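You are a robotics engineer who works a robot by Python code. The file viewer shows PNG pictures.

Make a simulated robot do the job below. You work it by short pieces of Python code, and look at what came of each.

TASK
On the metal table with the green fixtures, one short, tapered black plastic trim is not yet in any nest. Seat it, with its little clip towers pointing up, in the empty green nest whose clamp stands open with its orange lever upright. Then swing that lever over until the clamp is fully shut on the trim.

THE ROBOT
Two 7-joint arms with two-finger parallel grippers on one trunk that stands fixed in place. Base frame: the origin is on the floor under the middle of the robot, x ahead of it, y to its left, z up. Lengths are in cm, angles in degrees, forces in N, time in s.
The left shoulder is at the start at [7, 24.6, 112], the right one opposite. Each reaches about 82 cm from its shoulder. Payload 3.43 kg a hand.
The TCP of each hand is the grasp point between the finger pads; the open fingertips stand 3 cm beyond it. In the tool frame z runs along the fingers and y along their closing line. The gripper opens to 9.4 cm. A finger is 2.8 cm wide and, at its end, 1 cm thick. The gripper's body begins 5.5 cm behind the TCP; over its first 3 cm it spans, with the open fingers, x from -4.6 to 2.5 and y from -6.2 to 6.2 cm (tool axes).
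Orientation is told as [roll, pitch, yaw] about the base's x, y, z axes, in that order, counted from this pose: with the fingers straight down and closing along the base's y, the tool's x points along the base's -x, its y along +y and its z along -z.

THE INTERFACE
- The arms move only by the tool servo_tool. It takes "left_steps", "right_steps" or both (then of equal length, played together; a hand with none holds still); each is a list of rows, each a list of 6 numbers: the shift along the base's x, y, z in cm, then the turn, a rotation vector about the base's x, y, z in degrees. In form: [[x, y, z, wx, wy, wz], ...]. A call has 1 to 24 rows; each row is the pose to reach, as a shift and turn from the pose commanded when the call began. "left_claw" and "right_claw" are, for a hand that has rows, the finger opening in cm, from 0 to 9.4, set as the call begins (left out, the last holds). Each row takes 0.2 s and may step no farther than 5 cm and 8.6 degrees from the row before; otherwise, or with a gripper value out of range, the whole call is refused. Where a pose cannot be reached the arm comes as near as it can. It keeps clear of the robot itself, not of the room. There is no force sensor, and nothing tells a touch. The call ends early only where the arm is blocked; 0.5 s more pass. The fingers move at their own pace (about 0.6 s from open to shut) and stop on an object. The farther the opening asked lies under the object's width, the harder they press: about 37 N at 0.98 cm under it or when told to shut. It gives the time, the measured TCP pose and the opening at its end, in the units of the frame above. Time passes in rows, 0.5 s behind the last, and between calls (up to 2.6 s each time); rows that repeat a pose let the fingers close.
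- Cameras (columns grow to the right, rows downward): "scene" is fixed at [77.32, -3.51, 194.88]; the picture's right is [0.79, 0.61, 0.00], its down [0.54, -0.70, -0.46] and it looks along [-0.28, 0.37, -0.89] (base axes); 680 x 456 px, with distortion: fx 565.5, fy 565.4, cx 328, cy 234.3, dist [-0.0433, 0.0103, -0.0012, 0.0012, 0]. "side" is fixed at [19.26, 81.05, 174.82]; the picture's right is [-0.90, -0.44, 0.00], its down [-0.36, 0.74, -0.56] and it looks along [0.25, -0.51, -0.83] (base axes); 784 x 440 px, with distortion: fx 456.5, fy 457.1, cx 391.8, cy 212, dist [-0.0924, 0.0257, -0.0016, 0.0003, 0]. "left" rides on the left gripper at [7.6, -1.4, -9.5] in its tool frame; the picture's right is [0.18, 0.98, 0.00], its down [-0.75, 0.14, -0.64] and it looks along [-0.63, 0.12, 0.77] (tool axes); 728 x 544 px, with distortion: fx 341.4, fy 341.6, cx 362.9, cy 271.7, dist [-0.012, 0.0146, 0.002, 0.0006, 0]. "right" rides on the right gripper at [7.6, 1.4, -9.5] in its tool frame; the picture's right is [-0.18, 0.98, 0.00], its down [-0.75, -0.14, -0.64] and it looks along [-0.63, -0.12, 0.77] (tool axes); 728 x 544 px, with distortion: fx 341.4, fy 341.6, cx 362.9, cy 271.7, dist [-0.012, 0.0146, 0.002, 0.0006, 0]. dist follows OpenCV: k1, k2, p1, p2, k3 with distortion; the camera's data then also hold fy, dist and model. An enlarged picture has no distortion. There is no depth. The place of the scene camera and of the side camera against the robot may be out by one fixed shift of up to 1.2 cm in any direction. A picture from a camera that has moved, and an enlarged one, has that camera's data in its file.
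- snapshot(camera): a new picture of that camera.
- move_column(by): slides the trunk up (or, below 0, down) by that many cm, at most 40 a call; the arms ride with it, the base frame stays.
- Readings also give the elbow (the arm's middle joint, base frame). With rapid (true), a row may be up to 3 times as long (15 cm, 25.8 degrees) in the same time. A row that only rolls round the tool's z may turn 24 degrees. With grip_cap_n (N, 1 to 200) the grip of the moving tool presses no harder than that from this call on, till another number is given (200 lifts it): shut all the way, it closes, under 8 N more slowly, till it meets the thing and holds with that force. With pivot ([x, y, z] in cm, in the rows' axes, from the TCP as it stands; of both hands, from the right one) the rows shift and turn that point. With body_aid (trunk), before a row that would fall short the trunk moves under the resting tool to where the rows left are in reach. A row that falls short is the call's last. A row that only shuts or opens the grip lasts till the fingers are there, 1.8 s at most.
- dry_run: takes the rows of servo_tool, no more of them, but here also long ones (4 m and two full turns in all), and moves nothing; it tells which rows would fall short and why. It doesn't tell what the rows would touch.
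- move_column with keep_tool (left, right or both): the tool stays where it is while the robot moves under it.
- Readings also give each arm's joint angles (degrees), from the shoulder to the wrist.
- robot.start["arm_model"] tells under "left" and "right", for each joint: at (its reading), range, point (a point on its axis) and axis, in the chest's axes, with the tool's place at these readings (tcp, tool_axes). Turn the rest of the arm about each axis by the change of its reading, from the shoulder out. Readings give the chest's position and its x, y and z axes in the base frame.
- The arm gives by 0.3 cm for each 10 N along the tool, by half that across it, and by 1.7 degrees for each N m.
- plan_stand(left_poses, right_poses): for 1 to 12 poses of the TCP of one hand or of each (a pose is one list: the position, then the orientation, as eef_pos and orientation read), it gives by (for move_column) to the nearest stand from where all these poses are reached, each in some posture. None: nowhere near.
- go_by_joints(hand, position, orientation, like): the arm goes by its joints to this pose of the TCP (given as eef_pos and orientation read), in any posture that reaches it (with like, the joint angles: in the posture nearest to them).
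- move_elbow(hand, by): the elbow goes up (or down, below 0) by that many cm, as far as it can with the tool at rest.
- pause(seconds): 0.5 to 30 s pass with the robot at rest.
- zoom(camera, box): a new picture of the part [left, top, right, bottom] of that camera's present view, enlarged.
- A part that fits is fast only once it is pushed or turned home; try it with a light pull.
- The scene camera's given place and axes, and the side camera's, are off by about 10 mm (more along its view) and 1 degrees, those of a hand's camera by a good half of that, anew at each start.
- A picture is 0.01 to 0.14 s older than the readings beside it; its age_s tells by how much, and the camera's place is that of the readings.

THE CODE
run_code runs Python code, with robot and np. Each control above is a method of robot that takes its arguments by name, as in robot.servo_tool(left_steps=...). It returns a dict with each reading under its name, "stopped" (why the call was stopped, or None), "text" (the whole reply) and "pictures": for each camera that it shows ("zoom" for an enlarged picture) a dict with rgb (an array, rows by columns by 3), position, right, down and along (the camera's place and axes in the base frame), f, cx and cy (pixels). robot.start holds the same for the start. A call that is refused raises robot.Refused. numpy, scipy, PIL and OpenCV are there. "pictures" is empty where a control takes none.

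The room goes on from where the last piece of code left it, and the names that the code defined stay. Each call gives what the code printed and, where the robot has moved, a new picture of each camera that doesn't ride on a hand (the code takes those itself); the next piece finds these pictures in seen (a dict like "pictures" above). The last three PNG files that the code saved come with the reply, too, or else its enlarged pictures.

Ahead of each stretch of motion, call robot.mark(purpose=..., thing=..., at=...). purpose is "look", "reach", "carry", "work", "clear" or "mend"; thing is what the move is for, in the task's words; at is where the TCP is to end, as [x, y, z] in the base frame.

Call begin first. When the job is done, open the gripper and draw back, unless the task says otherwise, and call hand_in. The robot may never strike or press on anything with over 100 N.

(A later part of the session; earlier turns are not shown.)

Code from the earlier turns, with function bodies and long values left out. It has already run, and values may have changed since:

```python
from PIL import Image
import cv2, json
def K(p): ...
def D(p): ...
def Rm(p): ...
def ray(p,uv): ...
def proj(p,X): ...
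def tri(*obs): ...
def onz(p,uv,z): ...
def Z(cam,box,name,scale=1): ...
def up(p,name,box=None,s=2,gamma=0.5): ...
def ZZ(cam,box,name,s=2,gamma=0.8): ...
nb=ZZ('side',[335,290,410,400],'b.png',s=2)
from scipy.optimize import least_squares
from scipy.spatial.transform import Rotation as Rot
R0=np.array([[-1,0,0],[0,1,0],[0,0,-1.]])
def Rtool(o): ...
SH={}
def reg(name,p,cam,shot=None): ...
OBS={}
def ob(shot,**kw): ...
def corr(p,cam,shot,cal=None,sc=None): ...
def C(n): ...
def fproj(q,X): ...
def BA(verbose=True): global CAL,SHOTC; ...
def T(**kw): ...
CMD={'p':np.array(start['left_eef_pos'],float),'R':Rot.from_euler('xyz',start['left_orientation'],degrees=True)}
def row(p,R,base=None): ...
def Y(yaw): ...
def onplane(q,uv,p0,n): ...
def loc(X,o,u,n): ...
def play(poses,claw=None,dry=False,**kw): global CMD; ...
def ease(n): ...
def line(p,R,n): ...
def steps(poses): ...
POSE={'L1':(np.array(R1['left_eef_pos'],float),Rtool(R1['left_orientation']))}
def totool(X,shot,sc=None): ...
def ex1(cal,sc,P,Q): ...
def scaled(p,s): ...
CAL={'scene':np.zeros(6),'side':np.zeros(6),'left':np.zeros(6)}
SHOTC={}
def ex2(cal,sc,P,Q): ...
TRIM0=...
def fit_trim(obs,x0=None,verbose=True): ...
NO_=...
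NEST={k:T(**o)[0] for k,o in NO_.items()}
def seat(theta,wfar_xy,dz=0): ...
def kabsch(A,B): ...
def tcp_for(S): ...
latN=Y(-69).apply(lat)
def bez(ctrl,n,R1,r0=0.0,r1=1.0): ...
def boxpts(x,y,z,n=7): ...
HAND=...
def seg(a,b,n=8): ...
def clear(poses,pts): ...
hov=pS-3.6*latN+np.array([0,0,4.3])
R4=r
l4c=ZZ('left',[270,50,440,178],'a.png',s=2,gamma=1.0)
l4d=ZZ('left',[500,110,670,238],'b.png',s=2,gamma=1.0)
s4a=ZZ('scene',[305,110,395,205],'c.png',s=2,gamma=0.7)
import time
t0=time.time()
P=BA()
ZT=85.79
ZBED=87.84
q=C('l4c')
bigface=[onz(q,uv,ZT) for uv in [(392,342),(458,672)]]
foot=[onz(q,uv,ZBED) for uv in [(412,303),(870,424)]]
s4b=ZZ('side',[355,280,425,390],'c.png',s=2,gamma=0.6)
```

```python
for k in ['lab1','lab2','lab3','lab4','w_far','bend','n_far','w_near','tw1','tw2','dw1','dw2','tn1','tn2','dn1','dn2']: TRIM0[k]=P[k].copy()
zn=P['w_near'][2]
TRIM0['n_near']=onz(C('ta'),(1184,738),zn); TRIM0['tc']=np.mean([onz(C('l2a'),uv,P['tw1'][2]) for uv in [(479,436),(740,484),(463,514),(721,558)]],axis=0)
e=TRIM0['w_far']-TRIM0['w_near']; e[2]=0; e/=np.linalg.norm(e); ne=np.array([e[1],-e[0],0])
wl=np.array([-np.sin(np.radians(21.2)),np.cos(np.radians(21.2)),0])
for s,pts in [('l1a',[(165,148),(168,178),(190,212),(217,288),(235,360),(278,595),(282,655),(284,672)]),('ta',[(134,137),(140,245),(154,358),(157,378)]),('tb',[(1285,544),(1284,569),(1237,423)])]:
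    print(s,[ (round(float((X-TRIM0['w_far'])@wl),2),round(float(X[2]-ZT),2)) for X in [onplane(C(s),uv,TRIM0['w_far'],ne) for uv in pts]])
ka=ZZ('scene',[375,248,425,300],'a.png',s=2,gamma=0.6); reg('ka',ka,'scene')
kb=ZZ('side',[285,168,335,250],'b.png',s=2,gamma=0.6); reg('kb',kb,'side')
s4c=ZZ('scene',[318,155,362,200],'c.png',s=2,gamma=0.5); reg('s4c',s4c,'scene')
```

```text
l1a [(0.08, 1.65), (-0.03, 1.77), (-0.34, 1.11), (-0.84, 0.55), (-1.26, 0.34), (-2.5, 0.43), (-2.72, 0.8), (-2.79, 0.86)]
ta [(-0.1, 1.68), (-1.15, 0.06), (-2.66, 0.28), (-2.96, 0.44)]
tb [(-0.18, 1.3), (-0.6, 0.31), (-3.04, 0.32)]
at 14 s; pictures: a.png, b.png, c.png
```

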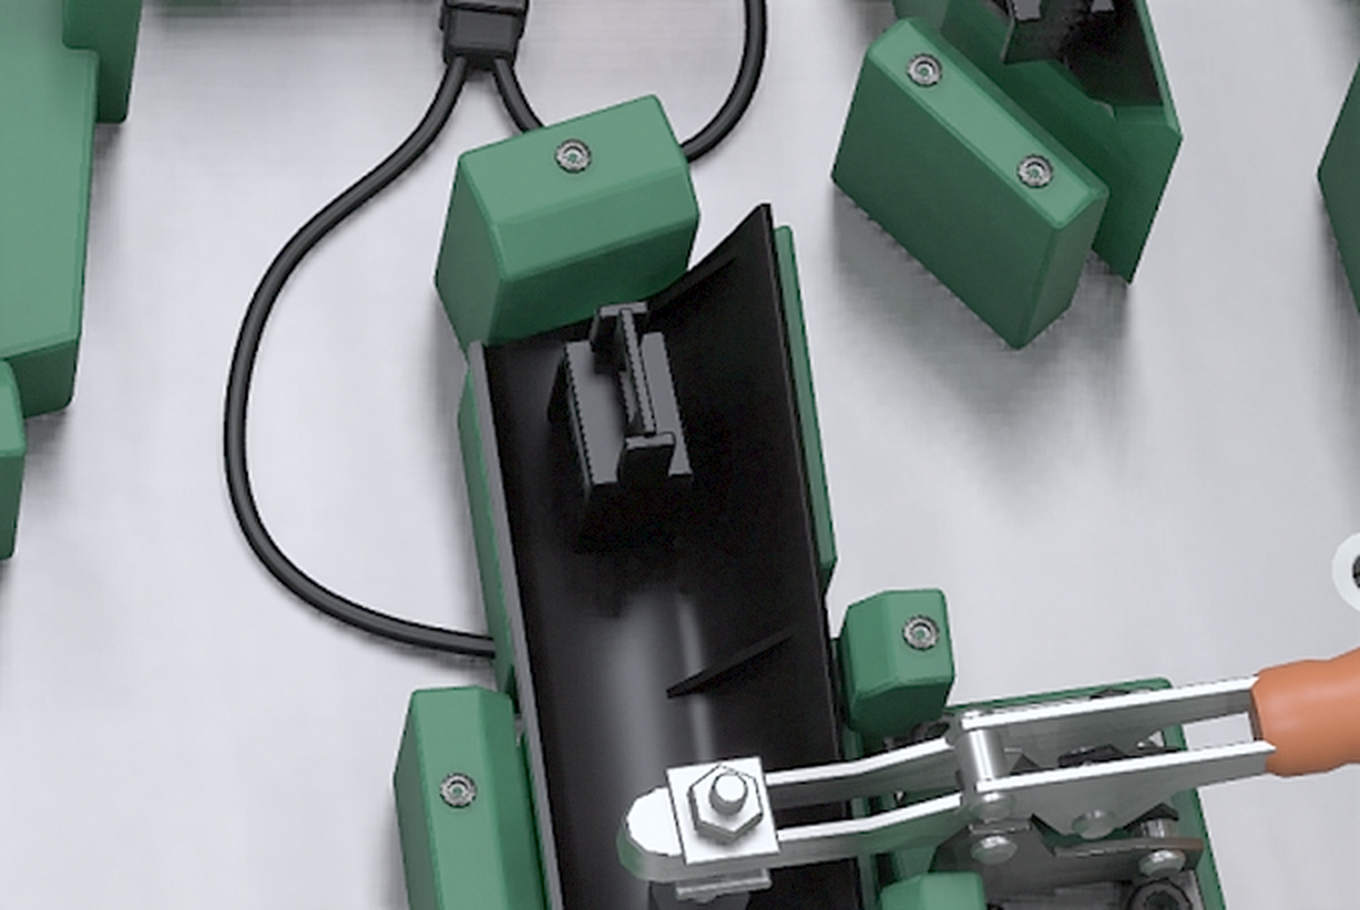

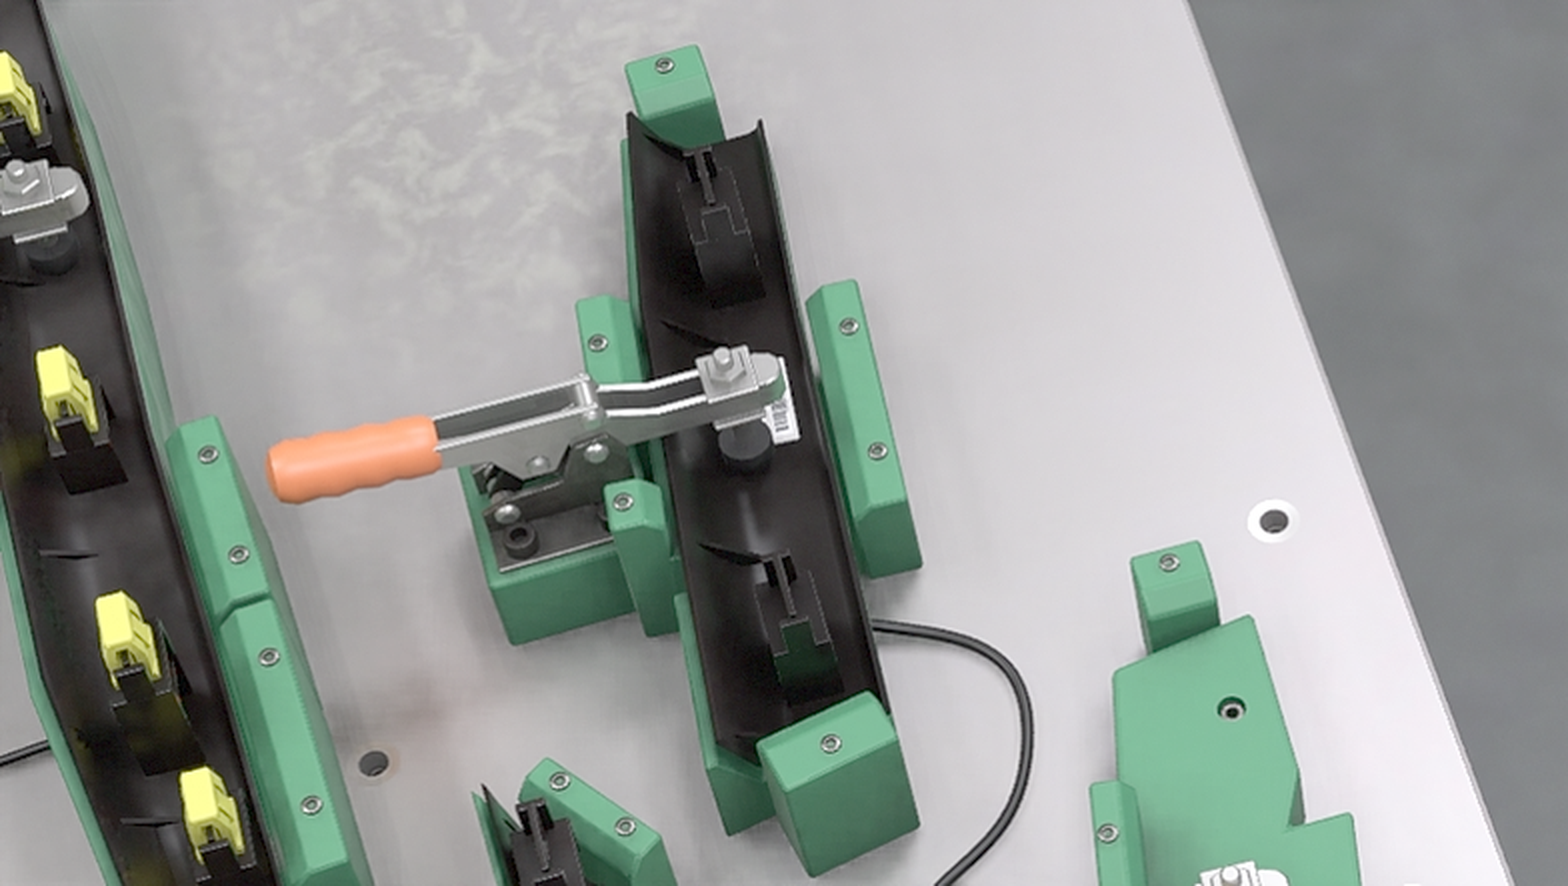

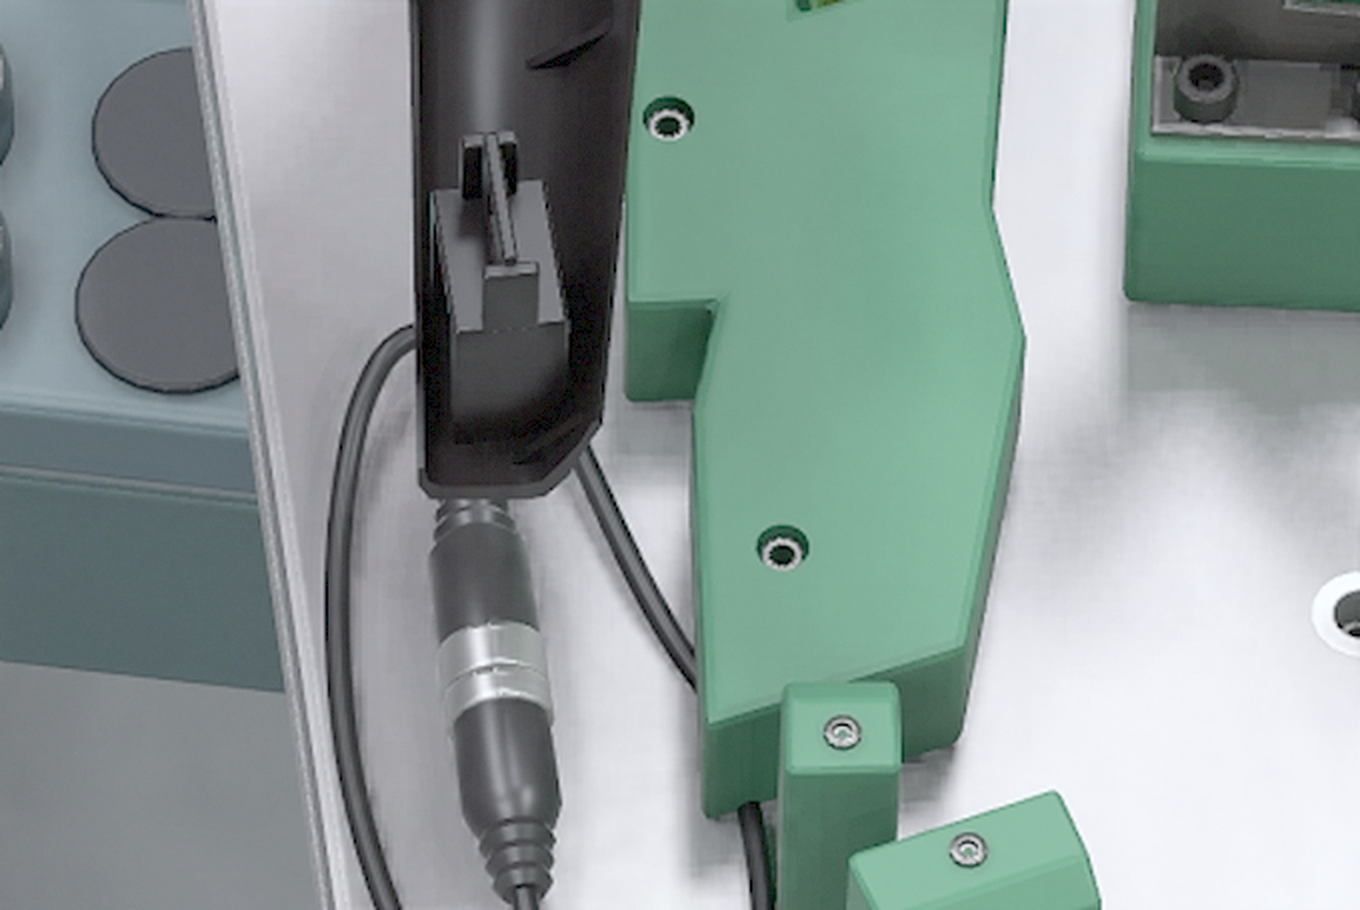

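```python
wf=T(ka=(768,205),kb=(719,741)); lp=T(ka=(790,228),kb=(707,768)); lp2=T(ka=(836,562),kb=(675,597))
print(wf,lp,lp2)
d=lp2[0]-lp[0]; d[2]=0; d/=np.linalg.norm(d); l=np.array([-d[1],d[0],0])
print('wall rel lip outer (along,lat,z)',(wf[0]-lp[0])@d,(wf[0]-lp[0])@l,wf[0][2]-lp[0][2])
wn=T(ka=(470,345),kb=(891,716)); print('near',wn,(wn[0]-lp[0])@l)
for zb in (87.8,88.2): print('blk left',zb,[(onz(C('ka'),uv,zb)-lp[0])@l for uv in [(470,372),(515,690)]])
def draw(S,name):
    sc=60; o=np.array([27.5,66.5]); im=np.full((1080,960,3),255,np.uint8)
    f=lambda X:(int((X[0]-o[0])*sc),int((o[1]-X[1])*sc))
    def pl(pts,c,cl=False): cv2.polylines(im,[np.array([f(p) for p in pts])],cl,c,2,cv2.LINE_AA)
    pl([(30.78,64.42),(29.88,62.55),(28.58,63.18),(29.54,65.09)],(0,150,0),True)
    pl([(40.62,51.47),(39.68,50.72),(40.37,49.8),(41.31,50.54)],(0,150,0),True)
    pl([(31.35,65.07),(33.82,62.37),P['blkL'],(29.72,61.65)],(0,200,0),True); pl([(31,64.31),(32.86,62.22)],(0,200,200)); pl([(31.26,64.86),(33.63,62.16)],(0,200,200))
    off=P['s2']-NEST['s2']
    pl([P['cornerL'],NEST['step']+off,NEST['step_in']+off,P['narrowL'],P['narrowR'],NEST['k1']+off,P['tip']],(0,200,0),True)
    for k in ['senA','senB','s1','s2','s3']: cv2.circle(im,f(P[k]),12,(200,150,0),2)
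    pl([S[k] for k in ['w_far','bend','n_far','n_near','w_near']],(0,0,0),True); pl([S['dw1'],S['dw2']],(200,0,0)); pl([S['dn1'],S['dn2']],(200,0,0))
    uA=P['cs2']-P['cs1']; uA[2]=0; uA/=np.linalg.norm(uA); nA=np.array([-uA[1],uA[0],0])
    cv2.circle(im,f(P['cs1']+1.17*nA+(0.04-4.5)*uA),33,(255,0,255),2)
    Image.fromarray(im).save(name)
ZTAB0=ZT
S=seat(-69.3,(31.24,64.95))
draw(S,'a.png')
for k in ['w_far','bend','n_far','n_near','w_near']: print(k,S[k])
```

```text
(array([59.81, 44.21, 89.32]), [0.03, 0.03]) (array([60.06, 44.49, 88.52]), [0.02, 0.02]) (array([62.87, 41.29, 88.52]), [0.01, 0.01])
wall rel lip outer (along,lat,z) 0.051078749278720886 -0.3722459745210794 0.8014813291738108
near (array([57.77, 41.37, 87.59]), [0.01, 0.01]) -3.7836044079144027
blk left 87.8 [np.float64(-3.8421204297843135), np.float64(-3.776648959826495)]
blk left 88.2 [np.float64(-3.897355438035009), np.float64(-3.8321299211415014)]
w_far [31.24 64.95 89.31]
bend [34.14 61.71 89.17]
n_far [40.6  51.75 89.26]
n_near [39.07 50.6  88.53]
w_near [29.93 62.26 88.53]
at 14 s; pictures: a.png
```

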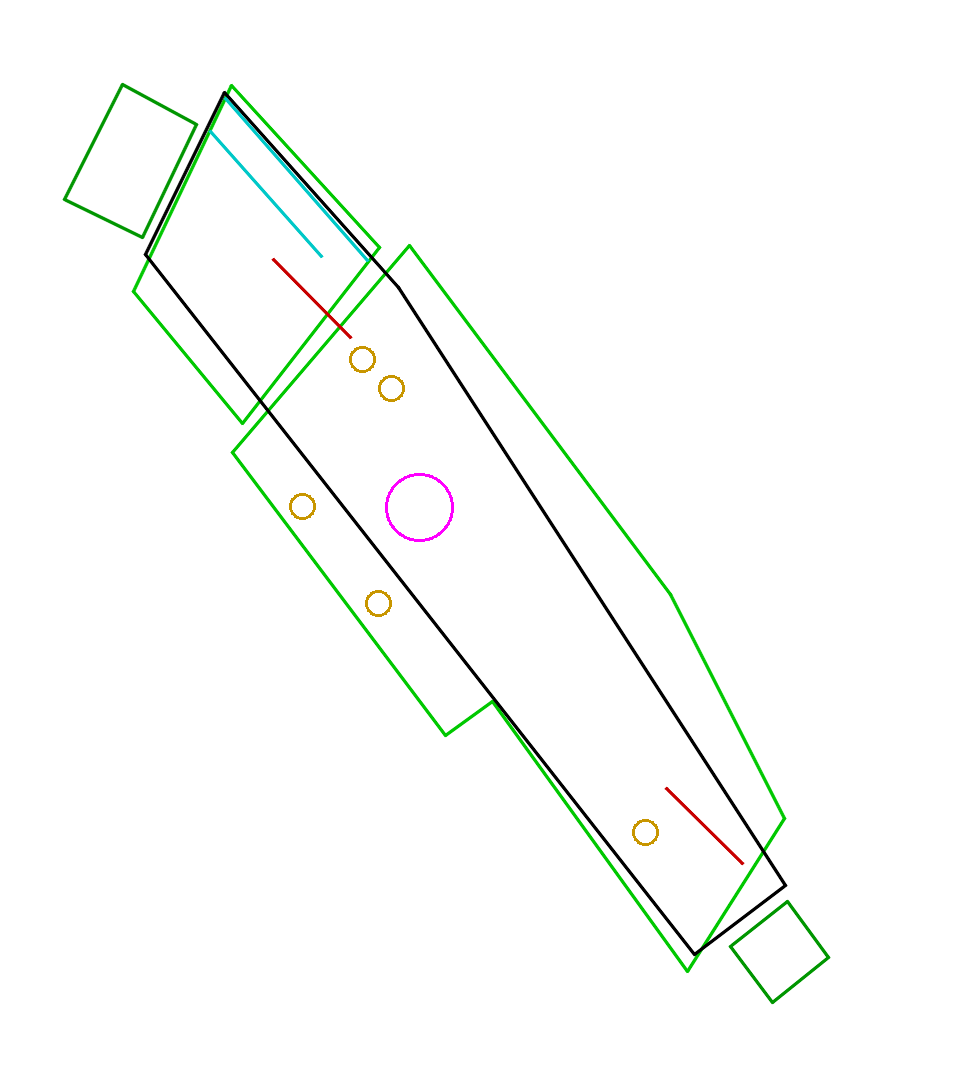

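```python
o4=[('l4a',dict(w_far=(49,170),bend=(862,346),lab2=(1426,761),lab3=(1356,917),dw2=(846,584),tw2=(850,679))),
('l4b',dict(lab2=(118,232),lab3=(56,376),n_far=(1143,470),dn1=(885,511),dn2=(1126,541),tn1=(978,617),tn2=(1213,647))),
('s4a',dict(lab1=(517,320),lab2=(517,398),lab3=(470,398),lab4=(469,319),w_far=(562,62))),
('s4c',dict(n_near=(421,470),n_far=(602,392),dn2=(567,322),dn1=(543,181))),
('s4b',dict(w_far=(833,744),w_near=(945,678),n_far=(722,73)))]
x0=np.r_[hov-TRIM0['tc'],0,0,-69]
x4,T4=fit_trim(o4,x0); x4h,T4h=fit_trim(o4[:2],x0)
TOOLPTS={k:totool(v,'L4') for k,v in T4.items()}
for k in ['w_far','n_far','w_near','n_near','tc']: print(k,TOOLPTS[k],totool(T4h[k],'L4'))
S=seat(-69.1,(31.155,64.835))
pS,RS=tcp_for(S); print('seat TCP',pS,RS.as_euler('xyz',degrees=True))
def offs(r):
    return np.array(r['left_eef_pos'])-CMD['p'], Rot.from_euler('xyz',r['left_orientation'],degrees=True)*CMD['R'].inv()
dp,dR=offs(R4); print(dp,np.degrees(dR.as_rotvec()))
p1=pS+[0,0,2.1]-dp; R1_=dR.inv()*RS
ps=bez([CMD['p'],CMD['p']+0.5*(p1-CMD['p'])+[0,0,-0.2],p1+[0,0,0.3]-0.5*latN,p1],7,R1_)
TRP=np.vstack([np.linspace(TOOLPTS[a],TOOLPTS[b],12) for a,b in [('w_far','bend'),('bend','n_far'),('w_near','n_near'),('tn1','dn2')]])
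for (p,R),a,b in zip(ps,clear(ps,HAND),clear(ps,TRP)): print(p,a,b)
print(play(ps,dry=True))
```

```text
fit [-37.88  39.46   6.55   0.2   -0.14 -68.79] rms 0.07039720927271963
   tn1 (978, 617) [0.1  0.04]
   tn2 (1213, 647) [0.1  0.03]
   w_far (562, 62) [ 0.03 -0.16]
   n_far (602, 392) [-0.02  0.35]
   w_far (833, 744) [0.02 0.18]
   w_near (945, 678) [-0.11 -0.07]
fit [-37.87  39.43   6.43  -0.16  -0.51 -68.82] rms 0.029792537353629578
w_far [ 1.72 -3.5   3.22] [ 1.66 -3.47  3.37]
n_far [-0.67 12.5   2.84] [-0.71 12.53  2.87]
w_near [-1.2  -2.49  3.19] [-1.26 -2.45  3.32]
n_near [-2.7  12.26  3.  ] [-2.73 12.3   3.02]
tc [ 0.88 -0.08  0.61] [ 0.84 -0.06  0.72]
seat TCP [31.73 60.57 91.97] [   0.96   16.3  -135.65]
[-0.12  0.09  0.12] [ 0.1  -0.07  0.15]
[29.38 58.43 96.2 ] (2.4, 92.9) (2.7, 92.8)
[29.73 58.71 95.84] (2.1, 92.5) (2.5, 92.4)
[30.24 59.13 95.34] (2.0, 92.0) (2.3, 91.9)
[30.82 59.6  94.81] (1.5, 91.5) (2.5, 91.4)
[31.35 60.04 94.36] (0.8, 91.0) (2.8, 90.9)
[31.72 60.35 94.06] (0.5, 90.7) (2.9, 90.6)
[31.85 60.48 93.95] (0.6, 90.6) (2.7, 90.5)
every row is in reach
at 14 s; pictures: scene, side
```

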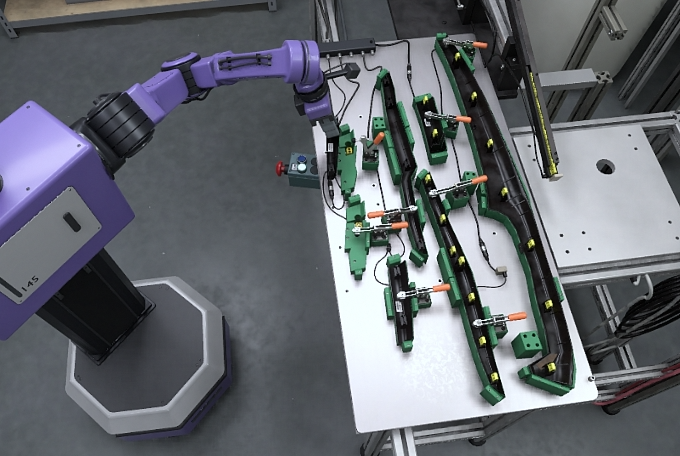

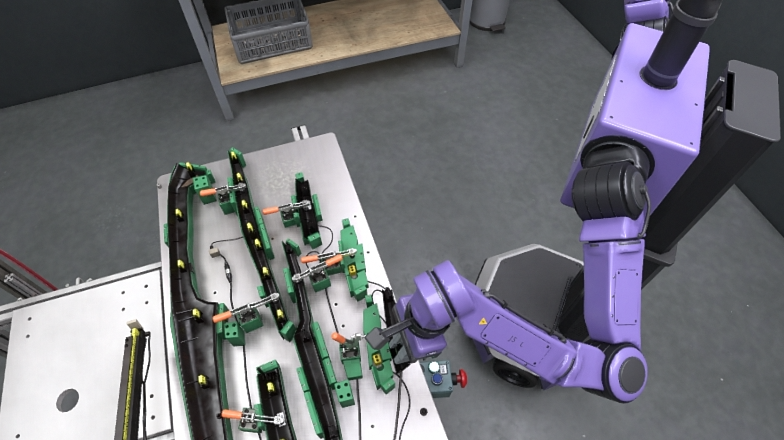

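```python
pad=T(L4s=(1011,262),s4a=(697,291),nb=(783,366)); print('pad end',pad)
pb=T(L4s=(1025,222),s4a=(731,290),nb=(748,367)); print('pad base',pb)
p4,Rt4=POSE['L4']
for s,uv in [('l4a',(1065,460)),('l4a',(1122,685)),('l4a',(1243,725)),('l4b',(75,545)),('l4b',(192,855)),('l4b',(245,875)),('l4a',(190,555)),('l4a',(275,555)),('l4a',(335,325))]:
    print(s,uv,[totool(onplane(C(s),uv,p4+Rt4@np.array([x,0,0]),Rt4[:,0]),'L4') for x in (1.4,)])
for dz in (2.1,1,0):
    Rt=RS.as_matrix()@R0
    print(dz,'pad end in tool',Rt.T@(pad[0]-pS-[0,0,dz]),'base',Rt.T@(pb[0]-pS-[0,0,dz]))
```

```text
pad end (array([35.37, 58.72, 94.43]), [0.11, 0.02, 0.11])
pad base (array([35.97, 59.15, 94.47]), [0.02, 0.03, 0.05])
l4a (1065, 460) [array([1.39, 1.95, 2.68])]
l4a (1122, 685) [array([1.4 , 1.87, 0.43])]
l4a (1243, 725) [array([1.39, 2.42, 0.25])]
l4b (75, 545) [array([ 1.4 ,  2.39, -2.35])]
l4b (192, 855) [array([ 1.4 ,  2.4 , -3.99])]
l4b (245, 875) [array([ 1.4 ,  2.58, -4.06])]
l4a (190, 555) [array([ 1.4 , -2.35,  0.23])]
l4a (275, 555) [array([ 1.4 , -2.  ,  0.35])]
l4a (335, 325) [array([ 1.4 , -1.93,  2.75])]
2.1 pad end in tool [1.36 3.87 0.09] base [2.07 3.98 0.27]
1 pad end in tool [ 1.67  3.89 -0.96] base [ 2.38  4.   -0.79]
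0 pad end in tool [ 1.95  3.91 -1.92] base [ 2.66  4.01 -1.75]
at 14 s; pictures: none, as the robot has not moved
```

```python
r=play(ps)
def shots(r,n):
    POSE[n]=(np.array(r['left_eef_pos'],float),Rtool(r['left_orientation']))
    p=robot.snapshot(camera='left')['pictures']['left']; reg(n+'s',scaled(p,2),'left',n); return p
R5=r; L5=shots(r,'L5')
l5a=ZZ('left',[250,110,480,282],'a.png',s=2,gamma=0.6); reg('l5a',l5a,'left','L5')
l5b=ZZ('left',[470,180,700,352],'b.png',s=2,gamma=0.6); reg('l5b',l5b,'left','L5')
s5a=ZZ('scene',[315,120,385,205],'c.png',s=2,gamma=0.6); reg('s5a',s5a,'scene')
```

```text
time: 15.4
left_eef_pos: [31.82, 60.43, 94.14]
left_orientation: [1.0, 16.3, -135.9]
left_finger_gap: 1.78
left_joint angles: [144.0, 129.3, 61.0, 115.7, -74.8, -129.2, -103.1]
left_elbow: [-1.46, 48.75, 97.91]
right_eef_pos: [52.92, -36.25, 119.6]
right_orientation: [0.2, 0.1, 0.1]
right_finger_gap: 9.39
right_joint angles: [152.6, 37.6, 32.3, 71.2, 93.4, 120.7, 150.6]
right_elbow: [20.15, -41.0, 132.23]
left joints allow a turn about the tool's z of: [80.0, -280.0]
trunk travel left (down, up): [-70.0, 14.0]
chest position: [-0.03, 0.05, 112.06]
chest axes: [[1.0, 0.0, -0.0001], [0.0, 1.0, -0.0001], [0.0001, 0.0001, 1.0]]
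cmd [31.85 60.48 93.95] [   0.99   16.18 -135.79]
at 15 s; pictures: scene, side, a.png, b.png, c.png
```

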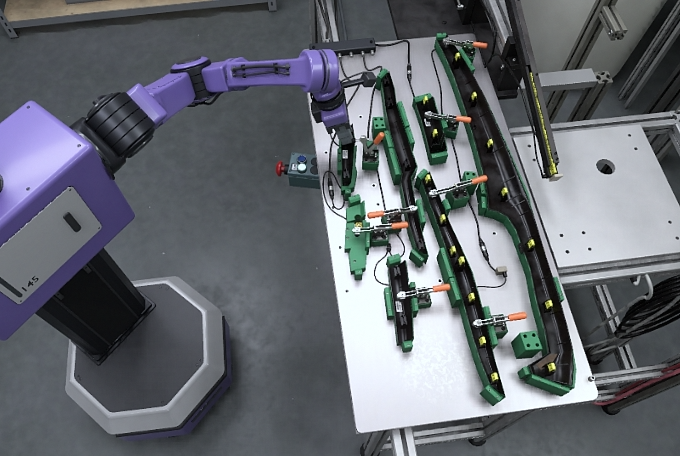

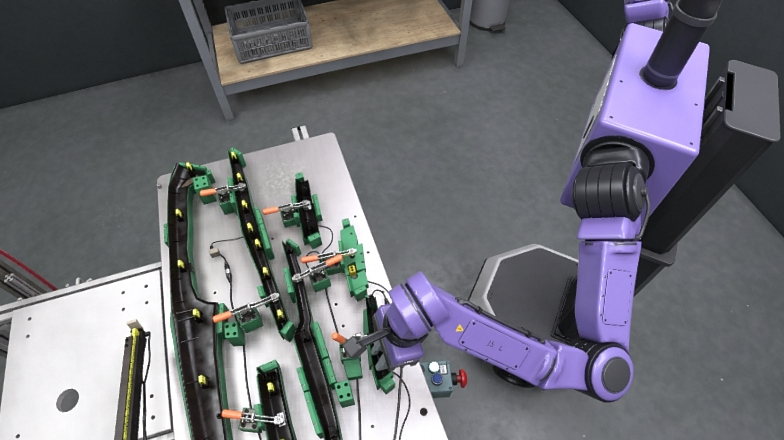

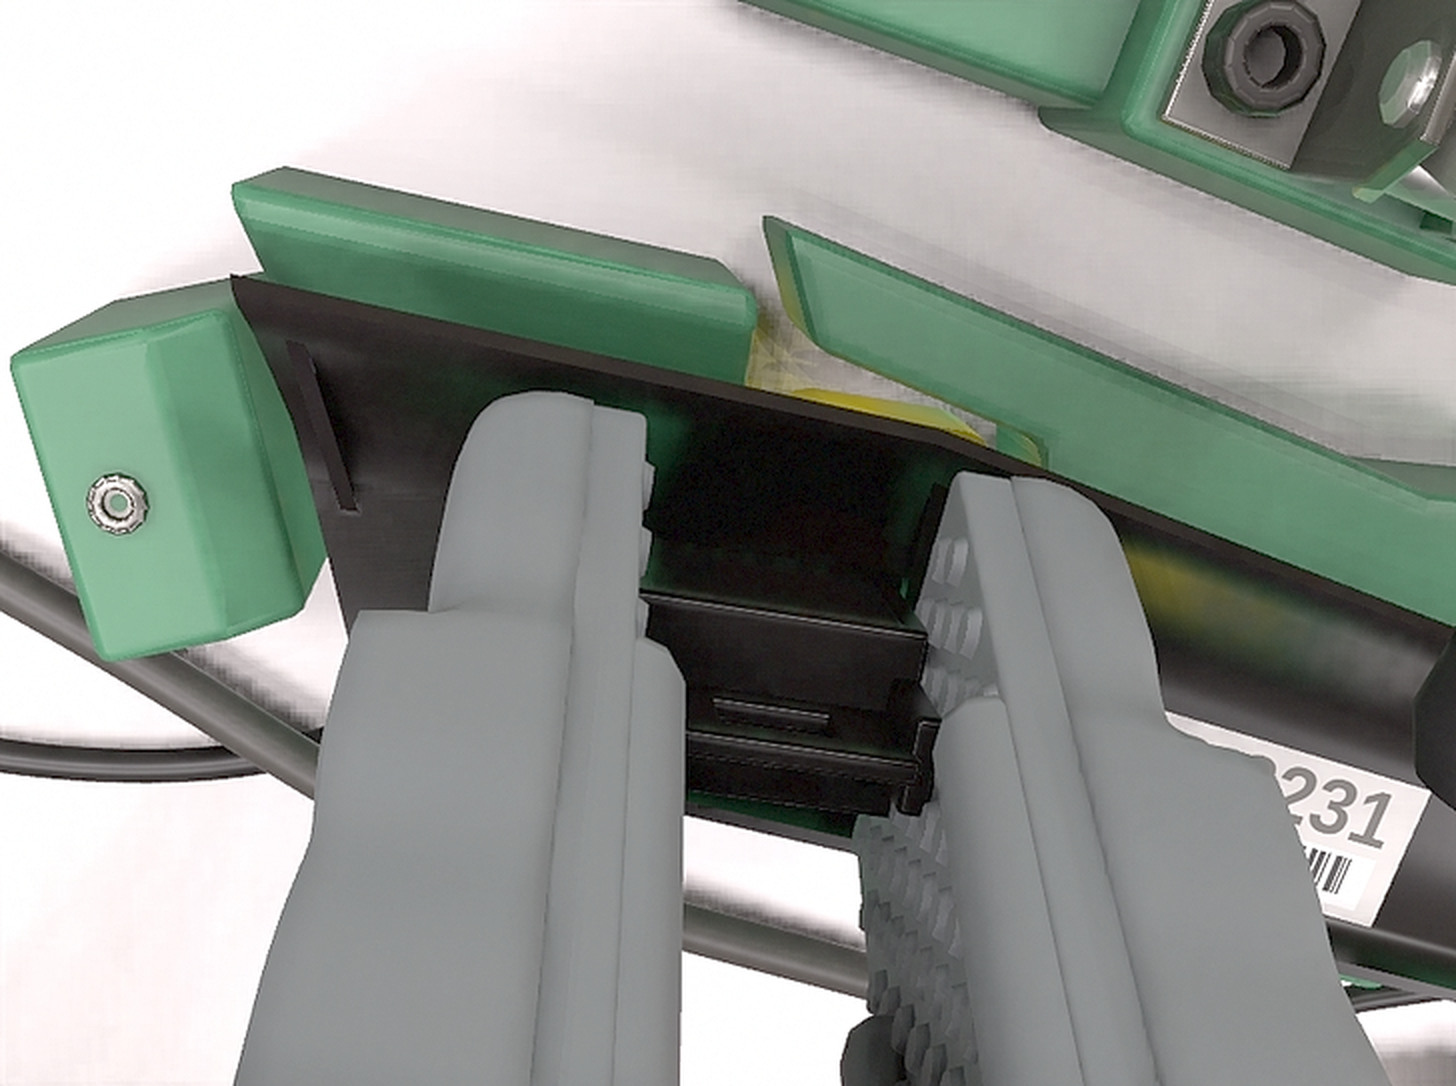

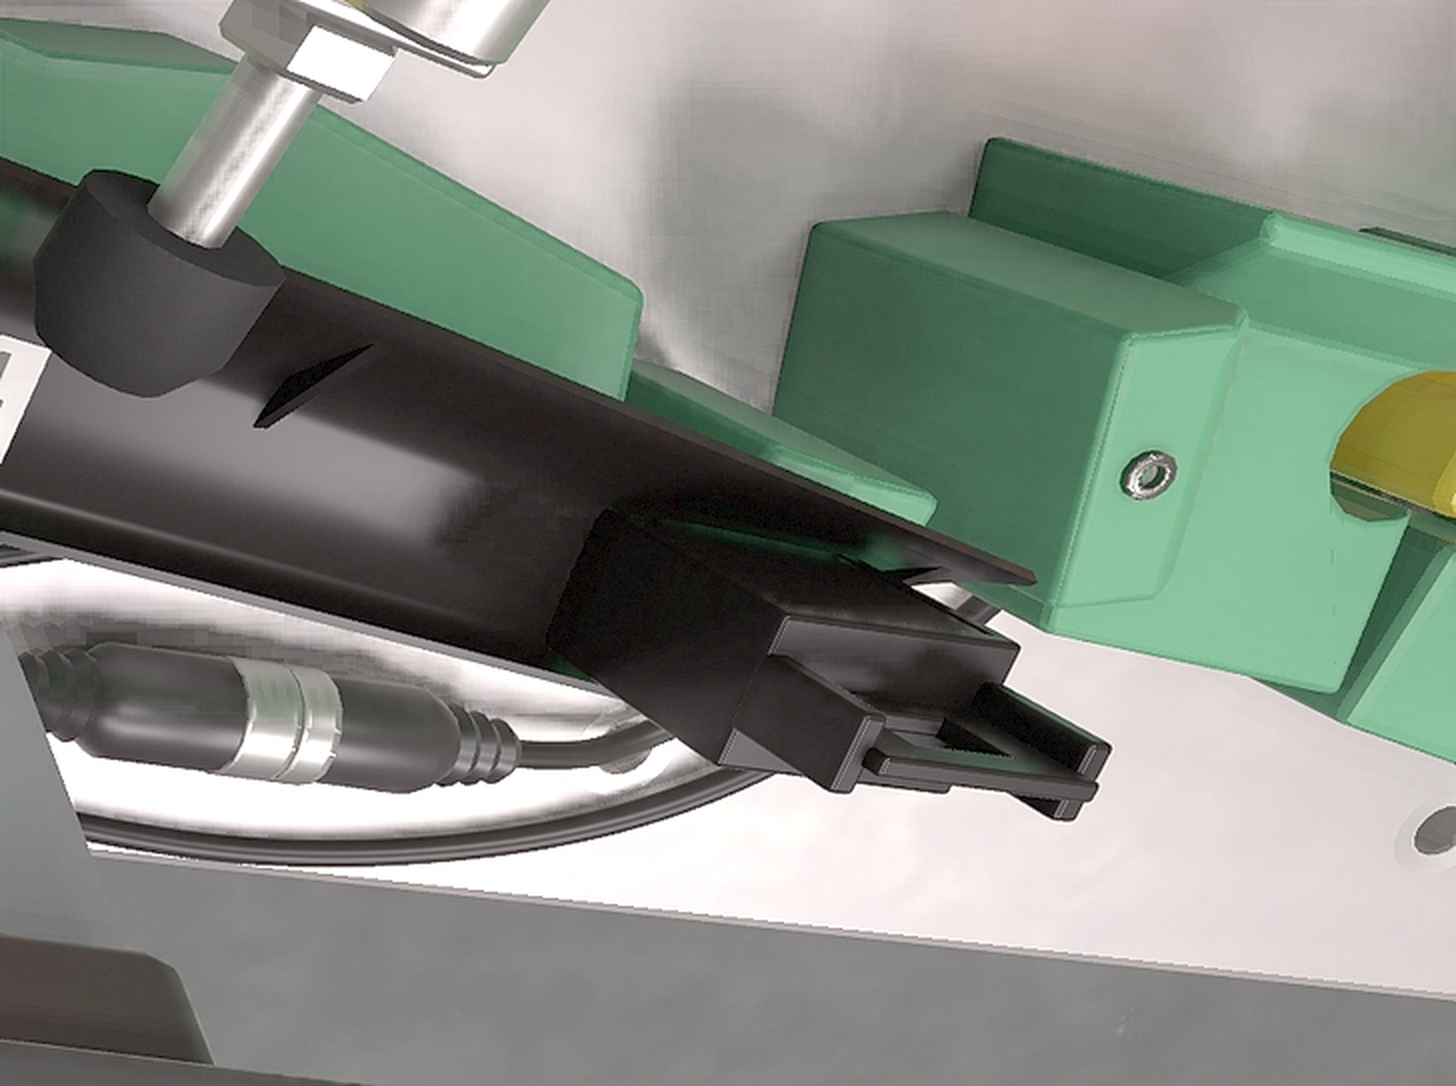

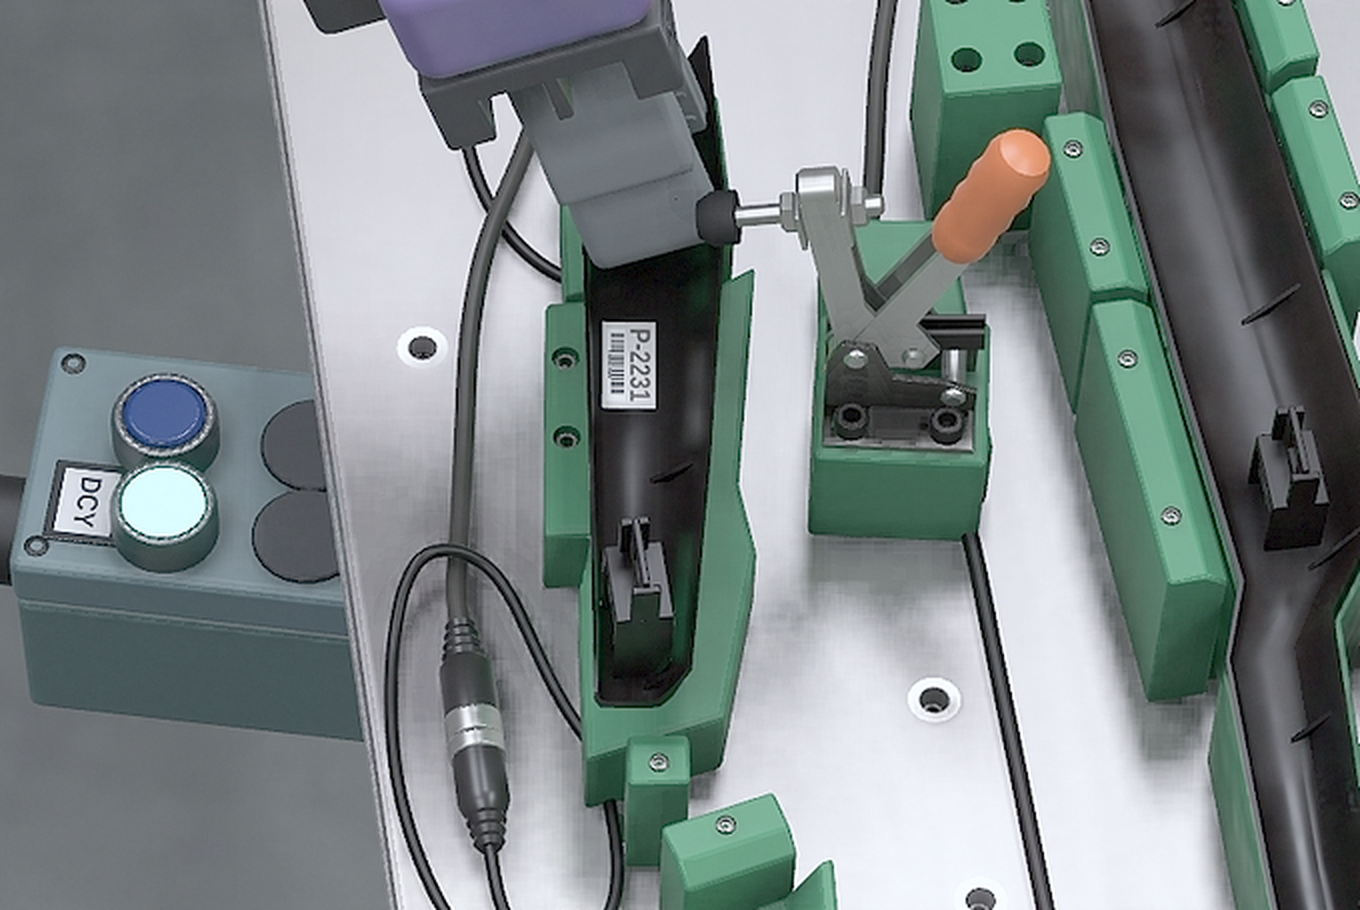

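```python
def locate_shot(shot,obs):
    # small correction of one hand-camera shot from known nest points
    def res(s):
        r=[]
        for n,d in obs:
            q=corr(SH[n]['p'],'left',shot,CAL,{shot:s})
            for k,uv in d.items():
                X=P[k]; r+=list((fproj(q,X)-np.array(uv))*np.linalg.norm(X-q['position'])/q['f']/0.03)
        return np.r_[r,s/np.array([.08,.08,.08,.2,.2,.2])]
    print('before',(res(np.zeros(6))[:-6]*0.03))
    sol=least_squares(res,np.zeros(6),loss='soft_l1'); SHOTC[shot]=sol.x
    print('shot',sol.x,'after',res(sol.x)[:-6]*0.03)
locate_shot('L5',[('l5a',dict(stop_big=(117,503),lipW=(235,188),lipN=(754,292),tip=(778,219))),('l5b',dict(stopB_big=(1150,475),narrowR=(641,289)))])
o5=[('l5a',dict(w_far=(231,275),bend=(938,428),lab2=(1429,790),lab3=(1369,926),dw2=(925,635),tw2=(928,718))),
('l5b',dict(lab2=(51,348),n_far=(1035,576),dn1=(787,617),dn2=(1017,647),tn1=(873,719),tn2=(1101,747))),
('s5a',dict(lab1=(656,323),lab2=(656,408),lab3=(603,408),lab4=(602,322),w_far=(705,38),dn2=(671,594),dn1=(663,541)))]
x5,T5=fit_trim(o5,x4); x5h,T5h=fit_trim(o5[:2],x4)
for k in ['w_far','bend','n_far','n_near','w_near','lab1','tc']: print(k,T5[k]-S[k],T5h[k]-S[k])
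```

```text
before [ 0.23 -0.08  0.24 -0.08  0.21 -0.01  0.33  0.04  0.24 -0.15  0.23 -0.09]
shot [ 0.18 -0.08 -0.07 -0.04 -0.05  0.1 ] after [-0.01 -0.02  0.   -0.03 -0.01  0.05  0.11  0.1  -0.   -0.03  0.    0.  ]
fit [-35.17  41.4    4.18   0.07  -0.48 -69.32] rms 0.08020752946758732
   tn1 (873, 719) [0.11 0.04]
   tn2 (1101, 747) [0.1  0.05]
   w_far (705, 38) [ 0.02 -0.14]
   dn2 (671, 594) [0.04 0.41]
fit [-35.16  41.35   4.05  -0.21  -0.7  -69.31] rms 0.03004045435128675
w_far [ 0.15 -0.21  2.11] [ 0.17 -0.28  1.95]
bend [ 0.14 -0.23  2.14] [ 0.16 -0.29  2.01]
n_far [ 0.1  -0.25  2.22] [ 0.12 -0.31  2.15]
n_near [ 0.1  -0.25  2.21] [ 0.12 -0.31  2.15]
w_near [ 0.15 -0.21  2.11] [ 0.17 -0.28  1.97]
lab1 [ 0.14 -0.23  2.15] [ 0.16 -0.3   2.03]
tc [ 0.12 -0.21  2.13] [ 0.14 -0.26  2.  ]
at 15 s; pictures: none, as the robot has not moved
```

```python
ks=list(S)
A=np.array([(T5[k]+T5h[k])/2 for k in ks]); B=np.array([S[k] for k in ks])
Rr,t=kabsch(A,B); print(np.degrees(Rr.as_rotvec()))
p2=Rr.apply(CMD['p'])+t; R2_=Rr*CMD['R']; print(p2,R2_.as_euler('xyz',degrees=True))
ps=bez([CMD['p'],np.r_[p2[:2],CMD['p'][2]-0.3],np.r_[p2[:2],CMD['p'][2]-0.6],p2],6,R2_,0,0.5)
for p,R in ps: print(p)
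r=play(ps)
R6=r; L6=shots(r,'L6')
l6a=ZZ('left',[250,110,480,282],'a.png',s=2,gamma=0.6); reg('l6a',l6a,'left','L6')
l6b=ZZ('left',[470,180,700,352],'b.png',s=2,gamma=0.6); reg('l6b',l6b,'left','L6')
s6a=ZZ('scene',[318,135,378,203],'c.png',s=2,gamma=0.6); reg('s6a',s6a,'scene')
```

```text
[0.37 0.42 0.22]
[31.72 60.71 91.89] [   0.41   16.14 -135.73]
[31.81 60.55 93.84]
[31.75 60.66 93.48]
[31.73 60.7  92.95]
[31.72 60.71 92.42]
[31.72 60.71 92.04]
[31.72 60.71 91.89]
time: 16.9
left_eef_pos: [31.71, 60.75, 92.09]
left_orientation: [0.6, 16.5, -135.5]
left_finger_gap: 1.78
left_joint angles: [145.2, 131.7, 58.7, 115.3, -79.5, -126.9, -105.7]
left_elbow: [-1.41, 47.82, 96.77]
right_eef_pos: [52.91, -36.31, 119.6]
right_orientation: [0.2, 0.1, 0.0]
right_finger_gap: 9.39
right_joint angles: [152.7, 37.4, 32.3, 70.8, 93.4, 121.1, 150.2]
right_elbow: [20.18, -40.67, 131.8]
left joints allow a turn about the tool's z of: [70.0, -280.0]
trunk travel left (down, up): [-70.0, 14.0]
chest position: [-0.08, -0.07, 111.86]
chest axes: [[1.0, 0.0, 0.0], [0.0, 1.0, 0.0005], [0.0, -0.0005, 1.0]]
cmd [31.72 60.71 91.89] [   0.41   16.14 -135.73]
at 17 s; pictures: scene, side, a.png, b.png, c.png
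```

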